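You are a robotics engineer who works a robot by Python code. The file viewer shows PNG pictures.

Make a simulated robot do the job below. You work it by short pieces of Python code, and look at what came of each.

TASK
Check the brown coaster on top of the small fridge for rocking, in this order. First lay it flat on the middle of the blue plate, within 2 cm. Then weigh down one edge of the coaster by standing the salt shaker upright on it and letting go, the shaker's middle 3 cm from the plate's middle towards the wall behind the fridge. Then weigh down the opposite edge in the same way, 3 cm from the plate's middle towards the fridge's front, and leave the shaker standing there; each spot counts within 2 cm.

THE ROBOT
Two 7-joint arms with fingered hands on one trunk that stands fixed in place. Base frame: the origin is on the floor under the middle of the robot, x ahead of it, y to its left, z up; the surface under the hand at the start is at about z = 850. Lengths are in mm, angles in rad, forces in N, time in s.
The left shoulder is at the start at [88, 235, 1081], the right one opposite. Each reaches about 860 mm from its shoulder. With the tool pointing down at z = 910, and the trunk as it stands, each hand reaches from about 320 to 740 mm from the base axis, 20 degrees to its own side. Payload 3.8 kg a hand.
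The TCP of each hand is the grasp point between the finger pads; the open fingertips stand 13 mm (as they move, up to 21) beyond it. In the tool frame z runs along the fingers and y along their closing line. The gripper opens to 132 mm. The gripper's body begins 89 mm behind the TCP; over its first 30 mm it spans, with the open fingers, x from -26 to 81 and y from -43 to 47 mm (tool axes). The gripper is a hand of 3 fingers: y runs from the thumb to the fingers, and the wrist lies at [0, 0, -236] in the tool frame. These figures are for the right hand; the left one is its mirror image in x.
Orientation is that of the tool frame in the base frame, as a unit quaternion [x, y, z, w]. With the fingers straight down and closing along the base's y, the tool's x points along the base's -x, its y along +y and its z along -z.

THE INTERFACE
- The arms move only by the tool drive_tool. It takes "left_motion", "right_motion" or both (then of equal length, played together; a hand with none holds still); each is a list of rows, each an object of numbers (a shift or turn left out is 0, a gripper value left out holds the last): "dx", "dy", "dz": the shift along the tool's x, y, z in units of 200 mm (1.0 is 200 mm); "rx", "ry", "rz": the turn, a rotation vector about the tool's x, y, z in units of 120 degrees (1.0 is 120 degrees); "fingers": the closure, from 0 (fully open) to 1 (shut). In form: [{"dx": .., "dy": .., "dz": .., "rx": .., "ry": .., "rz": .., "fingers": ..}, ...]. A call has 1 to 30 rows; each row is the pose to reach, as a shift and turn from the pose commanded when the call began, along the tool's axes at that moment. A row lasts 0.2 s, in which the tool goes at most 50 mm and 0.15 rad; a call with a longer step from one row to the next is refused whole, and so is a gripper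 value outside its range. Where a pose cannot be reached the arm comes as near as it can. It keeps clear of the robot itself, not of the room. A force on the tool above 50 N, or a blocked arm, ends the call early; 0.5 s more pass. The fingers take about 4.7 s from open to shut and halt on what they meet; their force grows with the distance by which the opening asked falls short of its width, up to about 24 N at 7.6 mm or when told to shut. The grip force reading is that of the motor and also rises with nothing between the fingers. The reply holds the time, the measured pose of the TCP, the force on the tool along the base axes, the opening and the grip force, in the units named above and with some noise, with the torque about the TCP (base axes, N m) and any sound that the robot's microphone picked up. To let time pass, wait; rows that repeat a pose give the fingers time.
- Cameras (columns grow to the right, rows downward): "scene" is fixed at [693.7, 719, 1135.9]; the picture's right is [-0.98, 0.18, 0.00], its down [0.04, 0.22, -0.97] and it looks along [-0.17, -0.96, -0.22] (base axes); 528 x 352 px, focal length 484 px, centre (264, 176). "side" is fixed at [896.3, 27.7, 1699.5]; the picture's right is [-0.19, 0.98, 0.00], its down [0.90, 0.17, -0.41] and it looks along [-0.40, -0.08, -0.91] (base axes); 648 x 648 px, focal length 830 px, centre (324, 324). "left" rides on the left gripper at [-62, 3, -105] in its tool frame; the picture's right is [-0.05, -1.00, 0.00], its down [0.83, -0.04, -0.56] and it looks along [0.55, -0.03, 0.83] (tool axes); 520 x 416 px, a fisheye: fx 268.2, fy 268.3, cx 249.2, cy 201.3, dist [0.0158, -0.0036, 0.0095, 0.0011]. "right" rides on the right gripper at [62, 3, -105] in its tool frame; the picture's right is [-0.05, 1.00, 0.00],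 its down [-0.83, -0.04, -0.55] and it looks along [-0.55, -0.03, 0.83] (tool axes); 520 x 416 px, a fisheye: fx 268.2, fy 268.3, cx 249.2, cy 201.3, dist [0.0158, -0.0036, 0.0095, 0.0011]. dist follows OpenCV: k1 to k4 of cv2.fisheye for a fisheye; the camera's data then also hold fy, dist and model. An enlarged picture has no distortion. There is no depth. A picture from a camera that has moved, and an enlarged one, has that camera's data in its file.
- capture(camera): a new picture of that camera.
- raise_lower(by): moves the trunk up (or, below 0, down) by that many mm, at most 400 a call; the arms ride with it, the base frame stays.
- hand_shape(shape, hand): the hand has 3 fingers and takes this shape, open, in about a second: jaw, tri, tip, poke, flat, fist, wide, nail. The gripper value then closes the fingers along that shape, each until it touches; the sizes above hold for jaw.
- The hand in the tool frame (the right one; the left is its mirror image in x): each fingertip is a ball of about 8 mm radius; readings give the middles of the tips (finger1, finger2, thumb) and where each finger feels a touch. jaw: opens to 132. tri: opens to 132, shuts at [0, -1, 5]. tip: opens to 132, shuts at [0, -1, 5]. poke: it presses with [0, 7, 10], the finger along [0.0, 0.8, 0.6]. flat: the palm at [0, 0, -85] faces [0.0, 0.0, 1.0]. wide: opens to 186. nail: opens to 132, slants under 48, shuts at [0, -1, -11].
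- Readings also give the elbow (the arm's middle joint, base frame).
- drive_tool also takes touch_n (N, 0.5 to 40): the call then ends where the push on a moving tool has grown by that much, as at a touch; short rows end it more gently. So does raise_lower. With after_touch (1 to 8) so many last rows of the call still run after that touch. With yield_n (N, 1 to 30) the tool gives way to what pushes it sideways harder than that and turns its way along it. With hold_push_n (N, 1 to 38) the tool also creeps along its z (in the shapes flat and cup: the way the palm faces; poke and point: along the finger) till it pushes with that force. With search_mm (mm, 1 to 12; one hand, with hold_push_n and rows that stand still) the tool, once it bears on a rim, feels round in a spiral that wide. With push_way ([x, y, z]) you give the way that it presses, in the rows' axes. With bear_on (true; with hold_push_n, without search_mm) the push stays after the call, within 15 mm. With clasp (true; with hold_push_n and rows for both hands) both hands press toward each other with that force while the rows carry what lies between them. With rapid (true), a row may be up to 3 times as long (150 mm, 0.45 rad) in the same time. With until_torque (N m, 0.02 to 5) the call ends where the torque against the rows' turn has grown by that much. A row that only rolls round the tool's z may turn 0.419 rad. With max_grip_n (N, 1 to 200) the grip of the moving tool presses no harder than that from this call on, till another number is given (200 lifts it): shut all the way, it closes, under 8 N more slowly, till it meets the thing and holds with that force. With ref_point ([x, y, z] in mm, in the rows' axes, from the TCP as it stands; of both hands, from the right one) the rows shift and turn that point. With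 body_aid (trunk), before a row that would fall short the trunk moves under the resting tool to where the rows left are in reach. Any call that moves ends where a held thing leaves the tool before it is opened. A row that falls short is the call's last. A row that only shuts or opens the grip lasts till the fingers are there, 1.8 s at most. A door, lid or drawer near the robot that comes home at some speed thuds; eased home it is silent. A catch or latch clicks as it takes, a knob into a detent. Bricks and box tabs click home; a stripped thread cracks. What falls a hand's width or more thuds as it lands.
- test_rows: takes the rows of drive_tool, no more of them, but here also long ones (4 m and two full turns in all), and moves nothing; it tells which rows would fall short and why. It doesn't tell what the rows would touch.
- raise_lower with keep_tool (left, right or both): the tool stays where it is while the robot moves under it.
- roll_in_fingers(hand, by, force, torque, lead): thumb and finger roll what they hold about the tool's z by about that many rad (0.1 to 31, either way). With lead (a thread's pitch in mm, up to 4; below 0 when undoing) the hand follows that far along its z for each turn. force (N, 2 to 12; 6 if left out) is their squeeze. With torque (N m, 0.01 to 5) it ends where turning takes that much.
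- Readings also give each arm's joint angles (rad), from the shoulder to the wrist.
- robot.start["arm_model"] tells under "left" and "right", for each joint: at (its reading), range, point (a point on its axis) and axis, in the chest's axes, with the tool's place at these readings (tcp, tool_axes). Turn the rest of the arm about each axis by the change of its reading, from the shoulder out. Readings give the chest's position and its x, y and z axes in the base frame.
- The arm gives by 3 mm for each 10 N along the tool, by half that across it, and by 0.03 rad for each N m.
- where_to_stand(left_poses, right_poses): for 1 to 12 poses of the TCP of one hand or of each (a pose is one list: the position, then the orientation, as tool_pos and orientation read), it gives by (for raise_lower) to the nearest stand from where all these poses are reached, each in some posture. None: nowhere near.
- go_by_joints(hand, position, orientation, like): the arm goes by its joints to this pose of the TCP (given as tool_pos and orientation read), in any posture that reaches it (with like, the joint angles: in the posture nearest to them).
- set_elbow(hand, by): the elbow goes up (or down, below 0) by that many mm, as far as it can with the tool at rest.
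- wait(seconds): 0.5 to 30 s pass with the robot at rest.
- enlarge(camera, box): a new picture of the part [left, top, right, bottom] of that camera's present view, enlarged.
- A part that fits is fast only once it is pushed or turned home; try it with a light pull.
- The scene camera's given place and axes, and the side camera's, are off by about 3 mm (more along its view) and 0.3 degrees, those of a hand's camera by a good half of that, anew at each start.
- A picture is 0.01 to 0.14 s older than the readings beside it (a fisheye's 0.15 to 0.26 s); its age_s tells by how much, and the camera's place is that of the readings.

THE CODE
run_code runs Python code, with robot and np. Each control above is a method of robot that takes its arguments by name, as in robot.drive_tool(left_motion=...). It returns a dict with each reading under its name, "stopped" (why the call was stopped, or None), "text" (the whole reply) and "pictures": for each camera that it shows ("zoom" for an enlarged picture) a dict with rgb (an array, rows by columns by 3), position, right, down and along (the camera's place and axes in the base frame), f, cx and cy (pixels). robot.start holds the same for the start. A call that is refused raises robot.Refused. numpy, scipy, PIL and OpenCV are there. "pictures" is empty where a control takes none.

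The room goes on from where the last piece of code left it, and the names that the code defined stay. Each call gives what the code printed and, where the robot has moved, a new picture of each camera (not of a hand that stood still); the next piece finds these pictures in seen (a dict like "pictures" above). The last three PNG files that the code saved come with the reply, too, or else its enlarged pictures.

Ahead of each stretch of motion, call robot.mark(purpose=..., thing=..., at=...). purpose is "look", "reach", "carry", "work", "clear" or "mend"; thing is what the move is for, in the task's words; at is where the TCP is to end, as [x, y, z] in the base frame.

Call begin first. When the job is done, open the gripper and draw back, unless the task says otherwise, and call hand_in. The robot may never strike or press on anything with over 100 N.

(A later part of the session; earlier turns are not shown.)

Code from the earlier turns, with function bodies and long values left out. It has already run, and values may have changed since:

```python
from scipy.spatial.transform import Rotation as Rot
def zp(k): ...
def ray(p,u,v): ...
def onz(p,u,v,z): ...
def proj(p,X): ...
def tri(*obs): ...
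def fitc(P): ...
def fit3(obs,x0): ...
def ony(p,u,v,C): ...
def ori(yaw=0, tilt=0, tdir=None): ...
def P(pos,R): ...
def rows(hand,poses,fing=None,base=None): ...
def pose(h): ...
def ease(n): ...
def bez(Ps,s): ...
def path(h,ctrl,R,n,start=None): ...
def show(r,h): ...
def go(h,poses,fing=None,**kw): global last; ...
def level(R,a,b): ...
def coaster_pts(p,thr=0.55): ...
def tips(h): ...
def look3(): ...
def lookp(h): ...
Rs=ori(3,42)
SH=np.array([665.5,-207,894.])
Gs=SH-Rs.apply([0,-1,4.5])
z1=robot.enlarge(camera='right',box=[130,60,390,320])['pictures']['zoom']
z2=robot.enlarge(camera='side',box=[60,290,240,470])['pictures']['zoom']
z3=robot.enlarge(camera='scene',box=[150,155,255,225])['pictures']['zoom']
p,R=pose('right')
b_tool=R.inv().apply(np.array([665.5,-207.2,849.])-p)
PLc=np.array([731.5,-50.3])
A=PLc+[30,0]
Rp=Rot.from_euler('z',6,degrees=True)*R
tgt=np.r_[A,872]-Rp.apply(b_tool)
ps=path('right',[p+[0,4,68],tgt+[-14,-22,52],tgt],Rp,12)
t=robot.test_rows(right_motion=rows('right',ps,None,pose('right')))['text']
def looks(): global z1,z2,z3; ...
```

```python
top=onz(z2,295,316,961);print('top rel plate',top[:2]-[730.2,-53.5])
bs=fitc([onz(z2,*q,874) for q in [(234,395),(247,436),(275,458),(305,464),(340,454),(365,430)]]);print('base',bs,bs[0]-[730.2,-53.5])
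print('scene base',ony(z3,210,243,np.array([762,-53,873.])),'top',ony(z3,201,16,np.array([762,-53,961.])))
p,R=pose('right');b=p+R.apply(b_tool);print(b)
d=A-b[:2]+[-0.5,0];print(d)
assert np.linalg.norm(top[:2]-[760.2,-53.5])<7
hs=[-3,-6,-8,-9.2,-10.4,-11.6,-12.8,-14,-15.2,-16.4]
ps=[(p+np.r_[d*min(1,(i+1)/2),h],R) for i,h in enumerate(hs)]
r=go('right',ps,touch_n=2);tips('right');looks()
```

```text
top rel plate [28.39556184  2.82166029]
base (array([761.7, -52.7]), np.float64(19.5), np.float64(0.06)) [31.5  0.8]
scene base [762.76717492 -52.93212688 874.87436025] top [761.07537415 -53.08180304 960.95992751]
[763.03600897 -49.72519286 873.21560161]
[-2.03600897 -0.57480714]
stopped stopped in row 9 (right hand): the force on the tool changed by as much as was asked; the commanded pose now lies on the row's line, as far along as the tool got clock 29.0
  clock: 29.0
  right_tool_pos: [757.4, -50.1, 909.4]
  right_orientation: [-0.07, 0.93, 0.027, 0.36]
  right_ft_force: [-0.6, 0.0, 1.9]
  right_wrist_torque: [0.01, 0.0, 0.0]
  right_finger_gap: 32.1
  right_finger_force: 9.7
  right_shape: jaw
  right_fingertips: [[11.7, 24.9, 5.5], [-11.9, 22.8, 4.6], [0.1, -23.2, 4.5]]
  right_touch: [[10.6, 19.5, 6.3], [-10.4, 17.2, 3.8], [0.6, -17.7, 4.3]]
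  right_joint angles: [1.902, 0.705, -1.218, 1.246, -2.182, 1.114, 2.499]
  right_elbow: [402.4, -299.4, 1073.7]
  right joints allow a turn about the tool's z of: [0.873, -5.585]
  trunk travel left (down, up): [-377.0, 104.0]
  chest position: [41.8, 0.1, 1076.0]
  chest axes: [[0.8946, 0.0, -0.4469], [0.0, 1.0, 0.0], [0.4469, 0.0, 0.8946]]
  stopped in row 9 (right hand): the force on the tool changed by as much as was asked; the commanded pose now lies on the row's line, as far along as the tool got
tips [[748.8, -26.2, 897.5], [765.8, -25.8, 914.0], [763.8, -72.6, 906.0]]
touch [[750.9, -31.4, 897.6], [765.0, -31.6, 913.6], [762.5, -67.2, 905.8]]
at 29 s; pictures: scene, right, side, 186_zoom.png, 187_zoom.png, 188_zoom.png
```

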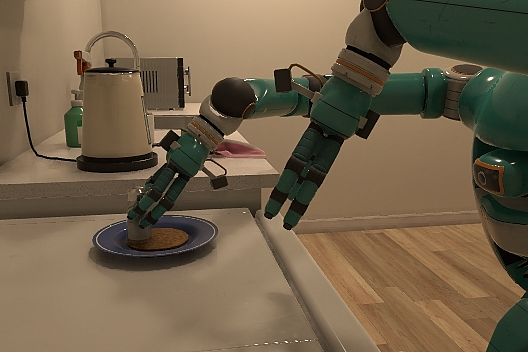

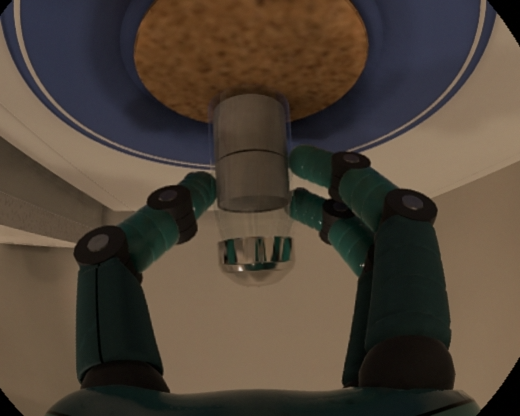

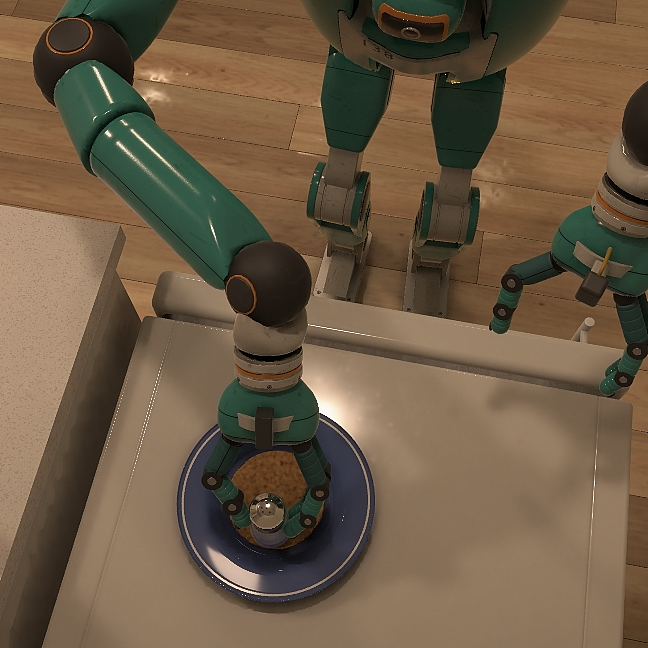

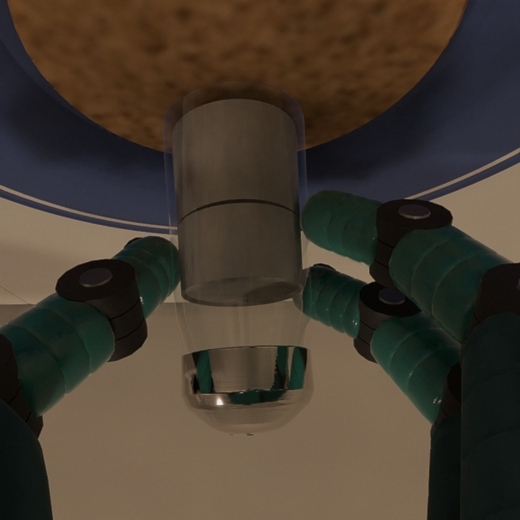

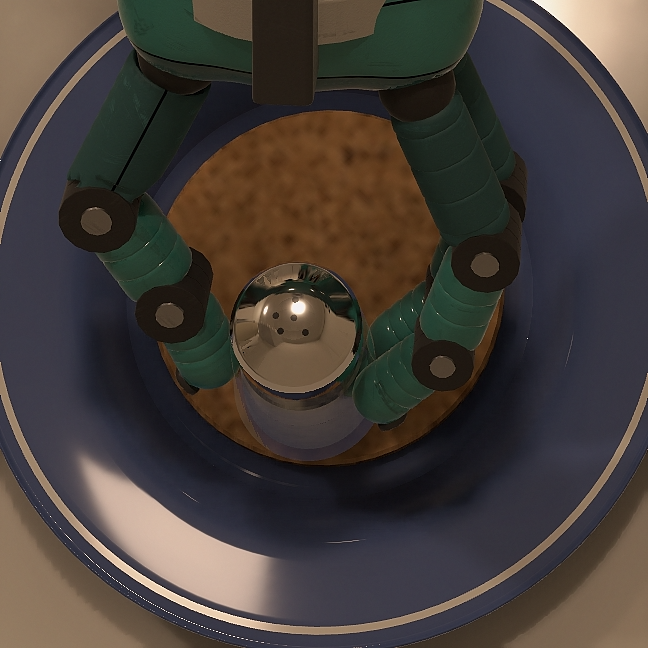

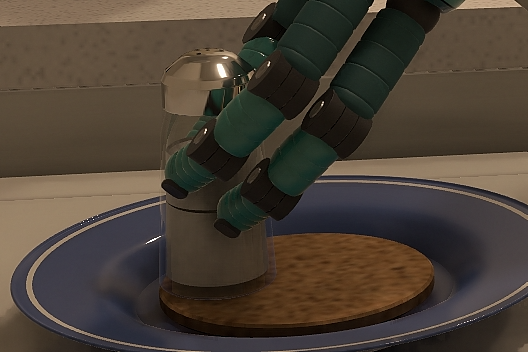

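```python
p,R=pose('right')
robot.mark(purpose='clear',thing='salt shaker',at=p.tolist())
r=go('right',[(p,R)],[0.48])
last=robot.wait(seconds=2.0);show(last,'right');tips('right');looks()
```

```text
stopped None clock 30.5
  clock: 30.5
  right_tool_pos: [757.4, -50.0, 909.2]
  right_orientation: [-0.071, 0.93, 0.027, 0.36]
  right_ft_force: [0.1, -0.4, 0.1]
  right_mean force: [0.2, -0.02, 0.49]
  right_wrist_torque: [0.0, 0.0, 0.01]
  right_finger_gap: 67.9
  right_finger_force: 0.1
  right_shape: jaw
  right_fingertips: [[12.0, 42.1, 4.8], [-12.1, 42.2, 4.8], [0.0, -42.8, 3.6]]
  right_joint angles: [1.902, 0.705, -1.22, 1.246, -2.183, 1.114, 2.499]
  right_elbow: [404.4, -299.1, 1074.7]
  right joints allow a turn about the tool's z of: [0.873, -5.585]
  trunk travel left (down, up): [-377.0, 104.0]
  chest position: [41.8, 0.1, 1076.0]
  chest axes: [[0.8945, 0.0, -0.447], [0.0, 1.0, 0.0], [0.447, 0.0, 0.8945]]
stopped None clock 32.5
  clock: 32.5
  right_tool_pos: [757.4, -50.0, 909.3]
  right_orientation: [-0.07, 0.93, 0.026, 0.36]
  right_ft_force: [-0.2, -0.2, 0.3]
  right_mean force: [-0.01, 0.01, 0.11]
  right_wrist_torque: [-0.04, 0.0, 0.0]
  right_finger_gap: 68.1
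  right_finger_force: 0.1
  right_shape: jaw
  right_fingertips: [[12.0, 42.1, 4.8], [-12.1, 42.2, 4.8], [0.0, -42.8, 3.6]]
  right_joint angles: [1.902, 0.705, -1.22, 1.246, -2.183, 1.114, 2.499]
  right_elbow: [403.8, -298.9, 1077.2]
  trunk travel left (down, up): [-377.0, 104.0]
  chest position: [41.8, 0.1, 1076.0]
  chest axes: [[0.8945, 0.0, -0.447], [0.0, 1.0, 0.0], [0.447, 0.0, 0.8945]]
tips [[745.6, -9.2, 897.6], [763.2, -6.4, 913.8], [766.2, -92.0, 906.7]]
at 33 s; pictures: scene, right, side, 192_zoom.png, 193_zoom.png, 194_zoom.png
```

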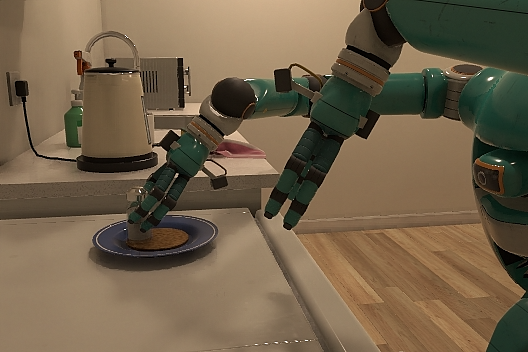

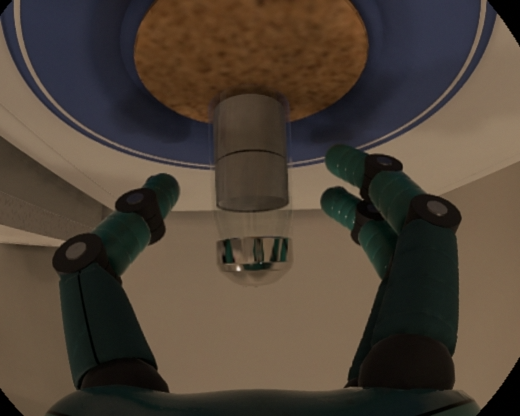

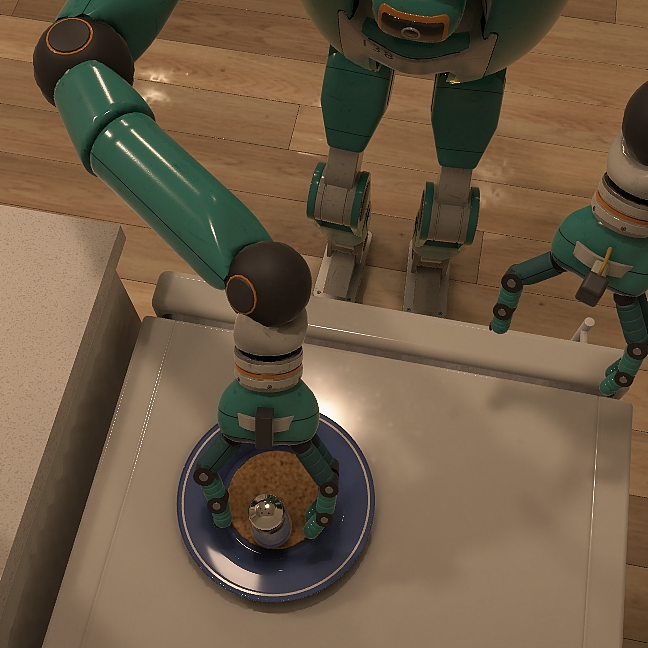

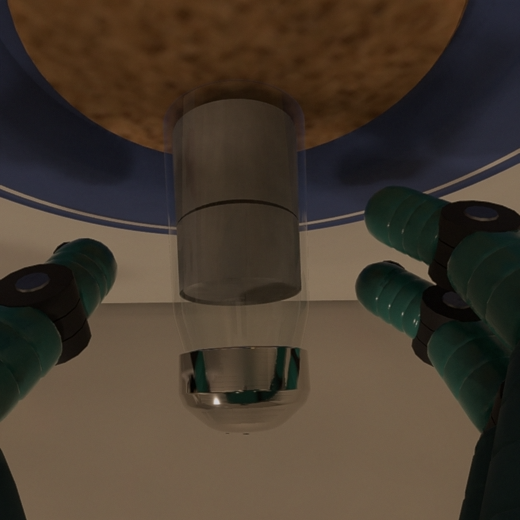

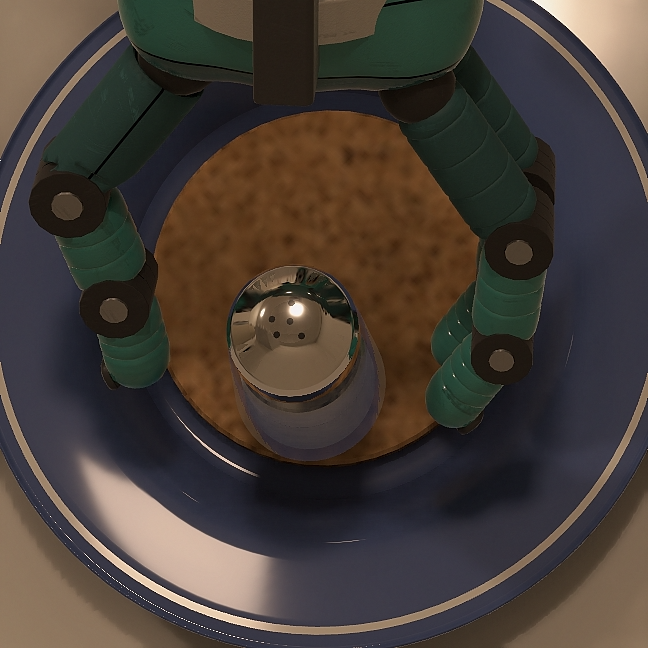

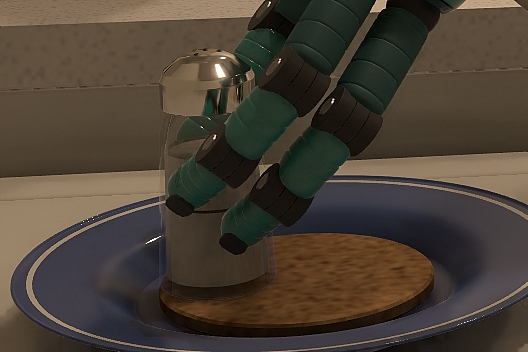

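```python
top=onz(z2,290,321,950);rel=top[:2]-[730.2,-53.5];print('rel plate',rel)
assert np.linalg.norm(rel-[30,0])<8
p,R=pose('right')
robot.mark(purpose='reach',thing='salt shaker',at=p.tolist())
r=go('right',[(p,R)],[0.85],max_grip_n=10);tips('right')
assert last['right_finger_force']>6 and all(q is not None for q in last['right_touch'])
p,R=pose('right')
end=p+np.r_[np.array([-30,-0.5])-rel,0];tgt=end+[0,0,6]
robot.mark(purpose='carry',thing='salt shaker',at=end.tolist())
r=go('right',path('right',[p+[0,0,34],tgt+[0,0,28],tgt],R,8));print(tgt);looks()
```

```text
rel plate [27.79815919  0.7009095 ]
stopped None clock 34.0
  clock: 34.0
  right_tool_pos: [757.2, -49.9, 909.4]
  right_orientation: [-0.07, 0.93, 0.026, 0.359]
  right_ft_force: [0.1, 0.2, -0.4]
  right_mean force: [-0.02, -0.09, 0.21]
  right_wrist_torque: [0.01, -0.03, 0.0]
  right_finger_gap: 31.8
  right_finger_force: 9.9
  right_shape: jaw
  right_fingertips: [[11.4, 24.4, 6.0], [-11.7, 23.0, 4.8], [0.3, -23.7, 4.0]]
  right_touch: [[11.5, 20.6, 6.9], [-10.3, 17.5, 4.8], [0.7, -17.8, 4.1]]
  right_joint angles: [1.902, 0.705, -1.22, 1.248, -2.183, 1.115, 2.499]
  right_elbow: [403.8, -298.9, 1077.2]
  right joints allow a turn about the tool's z of: [0.873, -5.585]
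  trunk travel left (down, up): [-377.0, 104.0]
  chest position: [41.9, 0.1, 1076.0]
  chest axes: [[0.8945, 0.0, -0.4471], [0.0, 1.0, 0.0], [0.4471, 0.0, 0.8945]]
tips [[749.2, -26.5, 897.3], [765.5, -25.4, 913.7], [763.2, -73.0, 906.3]]
touch [[750.3, -30.1, 896.5], [765.3, -31.0, 912.7], [762.1, -67.2, 905.9]]
stopped None clock 36.1
  clock: 36.1
  right_tool_pos: [700.3, -52.9, 914.0]
  right_orientation: [-0.07, 0.93, 0.026, 0.36]
  right_ft_force: [-0.1, -0.9, -1.4]
  right_wrist_torque: [0.02, 0.01, -0.01]
  right_finger_gap: 31.8
  right_finger_force: 10.2
  right_shape: jaw
  right_fingertips: [[12.1, 24.8, 5.1], [-11.7, 23.0, 4.8], [0.3, -23.7, 4.0]]
  right_touch: [[10.6, 18.9, 7.2], [-9.4, 16.9, 3.9], [0.9, -18.1, 3.5]]
  right_joint angles: [1.871, 0.815, -1.201, 1.56, -2.238, 1.239, 2.67]
  right_elbow: [396.4, -332.6, 1075.5]
  right joints allow a turn about the tool's z of: [0.873, -6.109]
  trunk travel left (down, up): [-377.0, 104.0]
  chest position: [41.9, 0.1, 1076.0]
  chest axes: [[0.8945, 0.0, -0.4471], [0.0, 1.0, 0.0], [0.4471, 0.0, 0.8945]]
[699.40184081 -51.1009095  915.4       ]
at 36 s; pictures: scene, right, side, 198_zoom.png, 199_zoom.png, 200_zoom.png
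```

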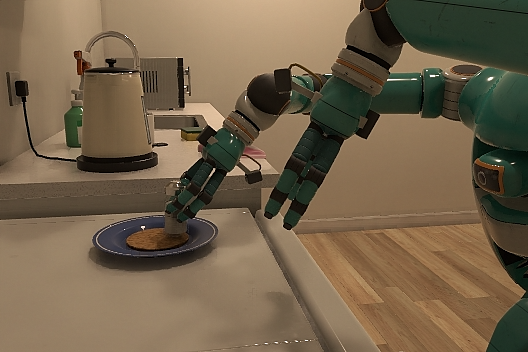

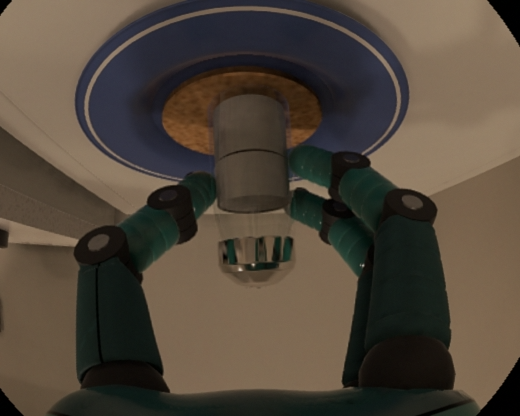

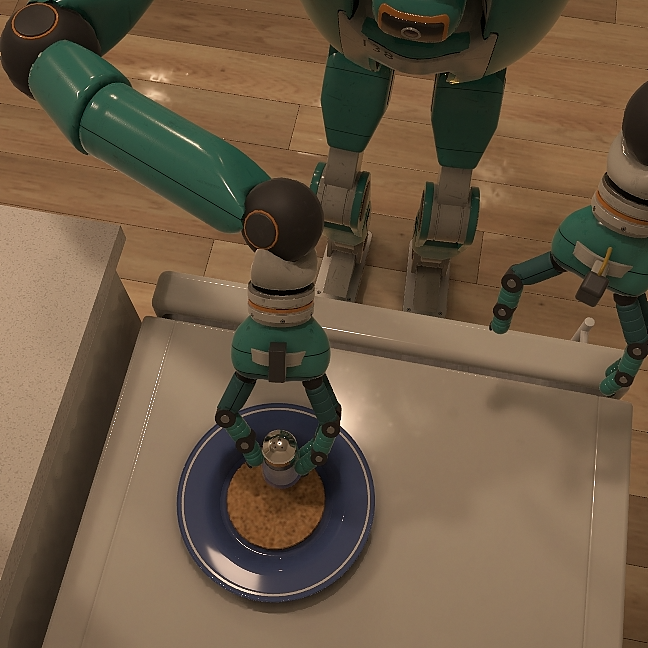

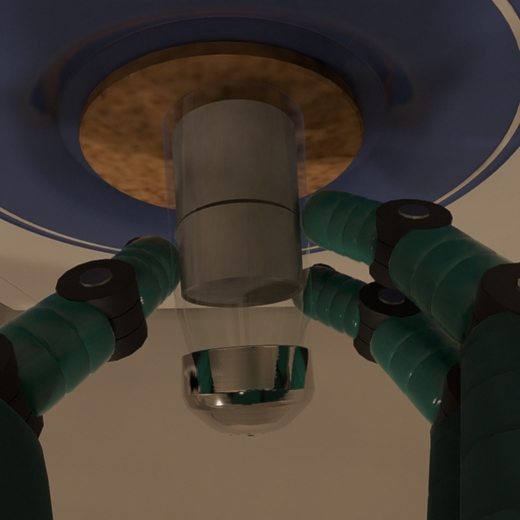

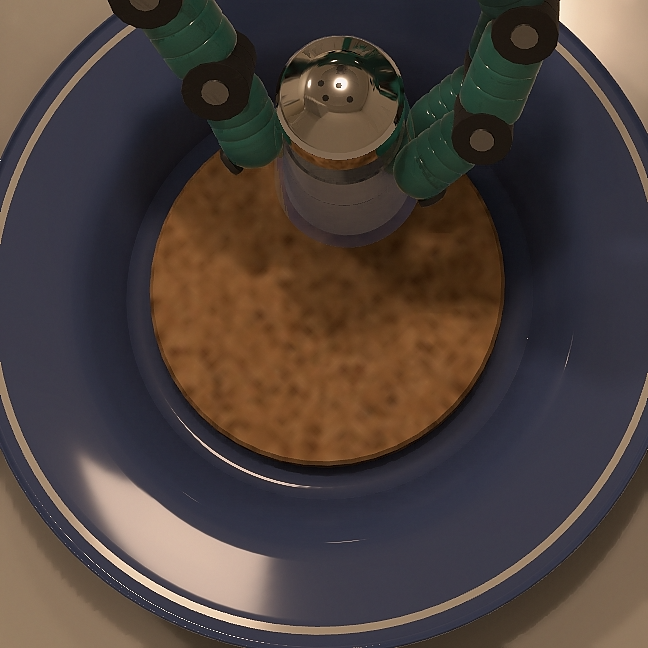

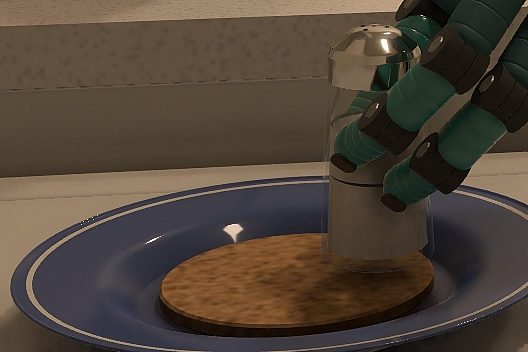

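```python
rel=onz(z2,339,87,955.5)[:2]-[730.2,-53.5];print('top rel plate',rel)
assert np.linalg.norm(rel-[-30,0])<6
p,R=pose('right')
r=go('right',[(p+[0,0,h],R) for h in (-2,-3.5,-4.7,-5.9,-7.1,-8.3,-9.5,-10.7,-11.9)],touch_n=2)
if r['stopped'] and last['right_tool_pos'][2]<911.5:
    p,R=pose('right')
    back=p-150*R.apply([0,0,1.])+[0,-50,0]
    robot.mark(purpose='clear',thing='salt shaker',at=back.tolist())
    r=go('right',[(p,R)],[0.48]);tips('right')
looks()
```

```text
top rel plate [-31.81349433   0.50549174]
stopped stopped in row 8 (right hand): the force on the tool changed by as much as was asked; the commanded pose now lies on the row's line, as far along as the tool got clock 38.2
  clock: 38.2
  right_tool_pos: [699.1, -52.2, 907.1]
  right_orientation: [-0.07, 0.93, 0.027, 0.359]
  right_ft_force: [0.7, 0.2, 0.0]
  right_wrist_torque: [0.08, 0.02, -0.05]
  right_finger_gap: 32.1
  right_finger_force: 10.3
  right_shape: jaw
  right_fingertips: [[12.1, 24.8, 5.1], [-11.7, 23.0, 4.8], [0.3, -23.7, 4.0]]
  right_touch: [[10.8, 18.6, 5.7], [-9.4, 16.6, 3.8], [0.9, -18.1, 3.6]]
  right_joint angles: [1.859, 0.812, -1.203, 1.56, -2.25, 1.232, 2.674]
  right_elbow: [397.0, -338.3, 1070.0]
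  right joints allow a turn about the tool's z of: [0.873, -6.109]
  trunk travel left (down, up): [-377.0, 104.0]
  chest position: [41.8, 0.1, 1076.0]
  chest axes: [[0.8946, 0.0, -0.447], [0.0, 1.0, 0.0], [0.447, 0.0, 0.8946]]
  stopped in row 8 (right hand): the force on the tool changed by as much as was asked; the commanded pose now lies on the row's line, as far along as the tool got
stopped None clock 39.5
  clock: 39.5
  right_tool_pos: [699.2, -52.0, 907.0]
  right_orientation: [-0.071, 0.93, 0.027, 0.36]
  right_ft_force: [-0.6, -0.5, -0.8]
  right_mean force: [0.25, -0.08, 0.29]
  right_wrist_torque: [0.0, -0.02, -0.03]
  right_finger_gap: 67.5
  right_finger_force: 0.1
  right_shape: jaw
  right_fingertips: [[12.5, 41.7, 4.9], [-11.9, 42.4, 4.7], [0.3, -43.8, 4.5]]
  right_joint angles: [1.859, 0.812, -1.203, 1.56, -2.25, 1.232, 2.674]
  right_elbow: [397.0, -338.3, 1070.0]
  right joints allow a turn about the tool's z of: [0.873, -6.109]
  trunk travel left (down, up): [-377.0, 104.0]
  chest position: [41.8, 0.1, 1076.0]
  chest axes: [[0.8945, 0.0, -0.447], [0.0, 1.0, 0.0], [0.447, 0.0, 0.8945]]
tips [[687.0, -11.7, 894.9], [704.6, -8.3, 911.5], [708.6, -94.9, 903.5]]
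at 40 s; pictures: scene, right, side, 204_zoom.png, 205_zoom.png, 206_zoom.png
```

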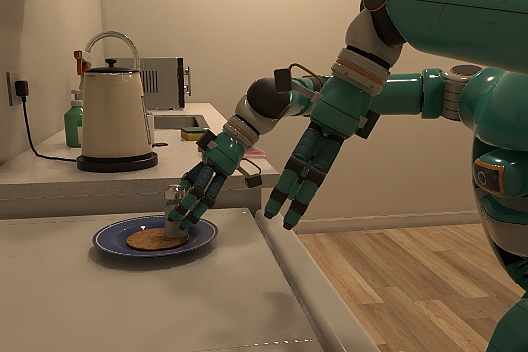

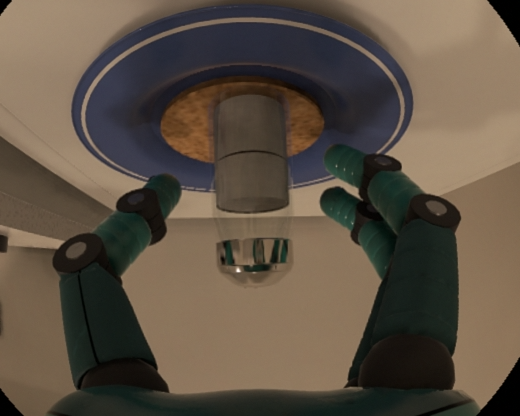

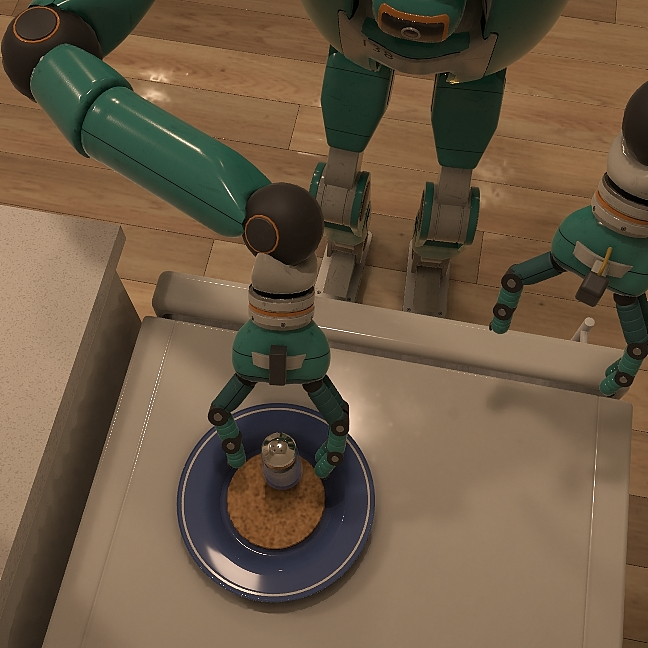

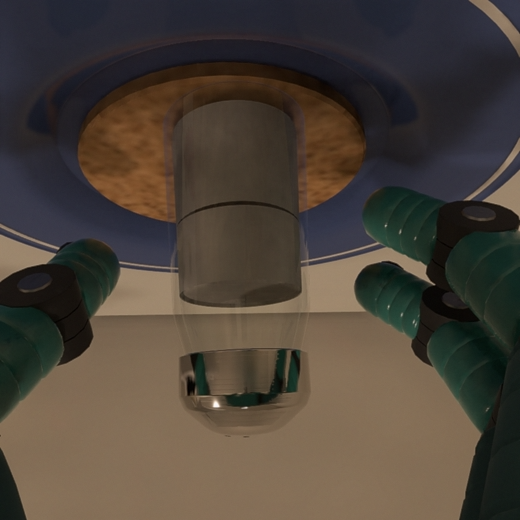

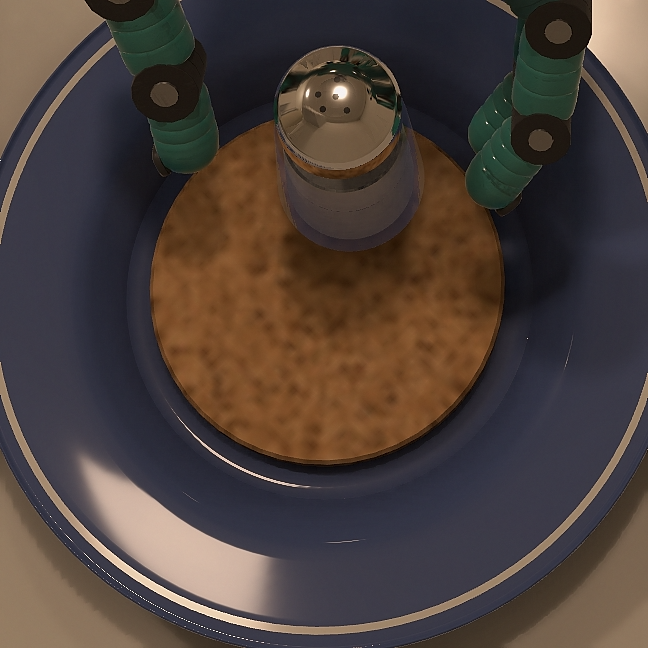

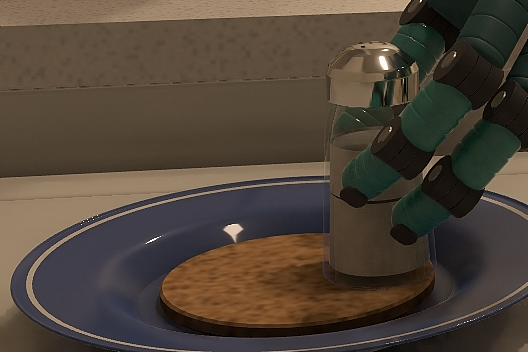

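```python
p,R=pose('right');zt=R.apply([0,0,1.])
back=p-160*zt+[0,-50,0]
robot.mark(purpose='clear',thing='salt shaker',at=back.tolist())
r=go('right',path('right',[p-70*zt,p-130*zt,back],R,9),np.linspace(0.44,0.12,9))
zs=robot.enlarge(camera='side',box=[185,420,365,600])['pictures']['zoom']
zc=robot.enlarge(camera='scene',box=[80,170,230,270])['pictures']['zoom']
print('shaker rel plate',onz(zs,336,97,950)[:2]-[730.2,-53.5])
c=coaster_pts(zs);c=c[c[:,1]>260];print('coaster',fitc([onz(zs,*q,860) for q in c]))
```

```text
stopped None clock 41.8
  clock: 41.8
  right_tool_pos: [593.8, -118.3, 1026.1]
  right_orientation: [-0.071, 0.93, 0.027, 0.36]
  right_ft_force: [0.9, 0.3, -0.5]
  right_wrist_torque: [-0.04, 0.01, 0.04]
  right_finger_gap: 115.3
  right_finger_force: 0.0
  right_shape: jaw
  right_fingertips: [[11.7, 65.7, 6.3], [-11.7, 65.6, 4.9], [0.0, -68.3, 3.8]]
  right_joint angles: [1.953, 1.147, -1.026, 2.021, -2.0, 1.485, 2.738]
  right_elbow: [349.4, -418.0, 1133.9]
  right joints allow a turn about the tool's z of: [0.524, -5.934]
  trunk travel left (down, up): [-377.0, 104.0]
  chest position: [41.8, 0.1, 1076.4]
  chest axes: [[0.8948, 0.0, -0.4464], [0.0, 1.0, 0.0], [0.4464, 0.0, 0.8948]]
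shaker rel plate [-30.54019077  -0.28517936]
coaster (array([729.5, -54.3]), np.float64(49.4), np.float64(0.15))
at 42 s; pictures: scene, right, side, 209_zoom.png, 210_zoom.png
```

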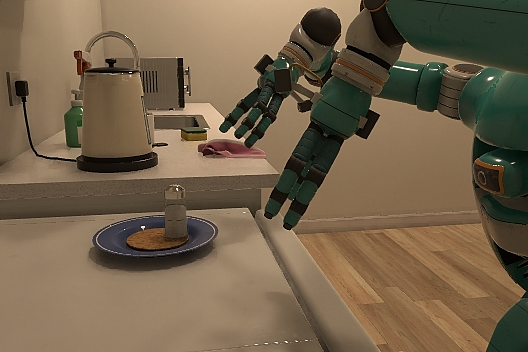

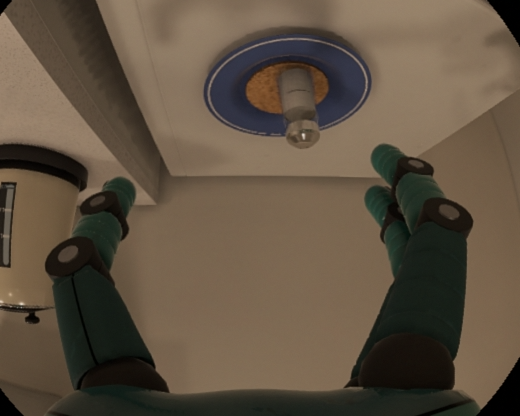

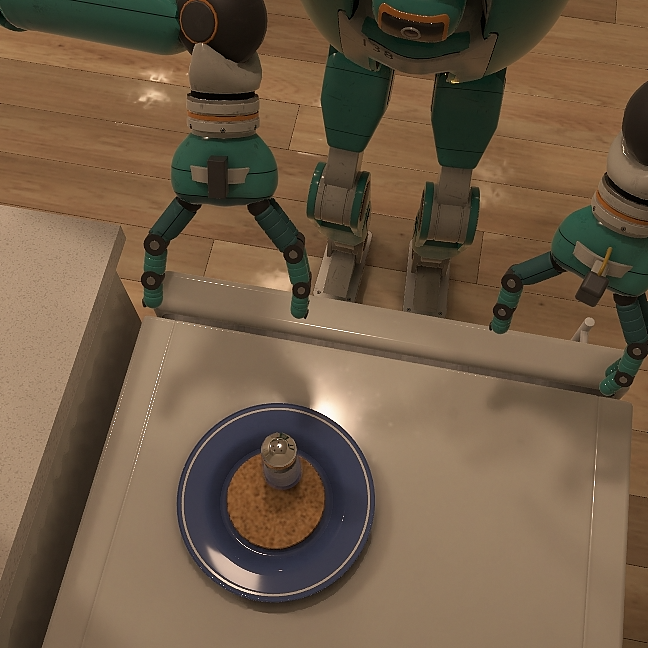

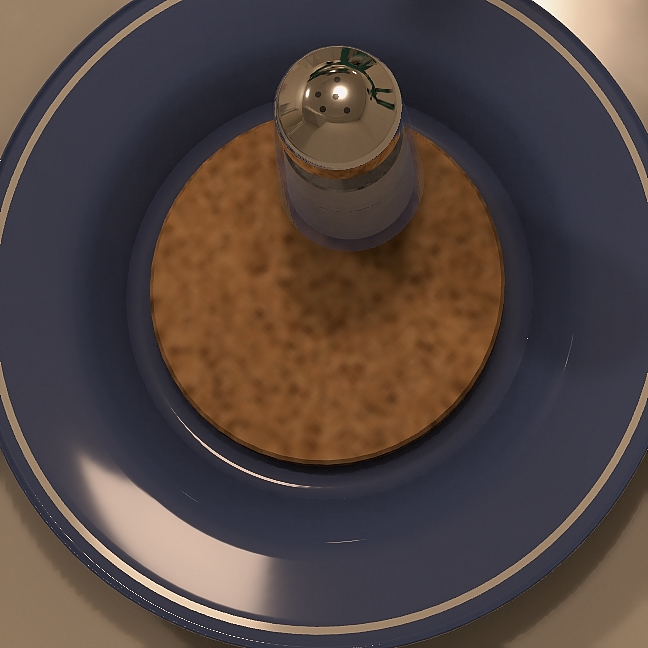

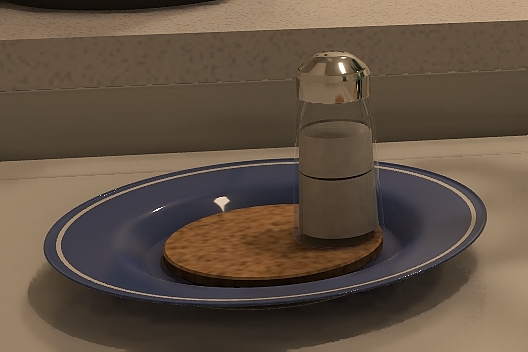

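Request:
hand_in()

```text
Handed in.
```

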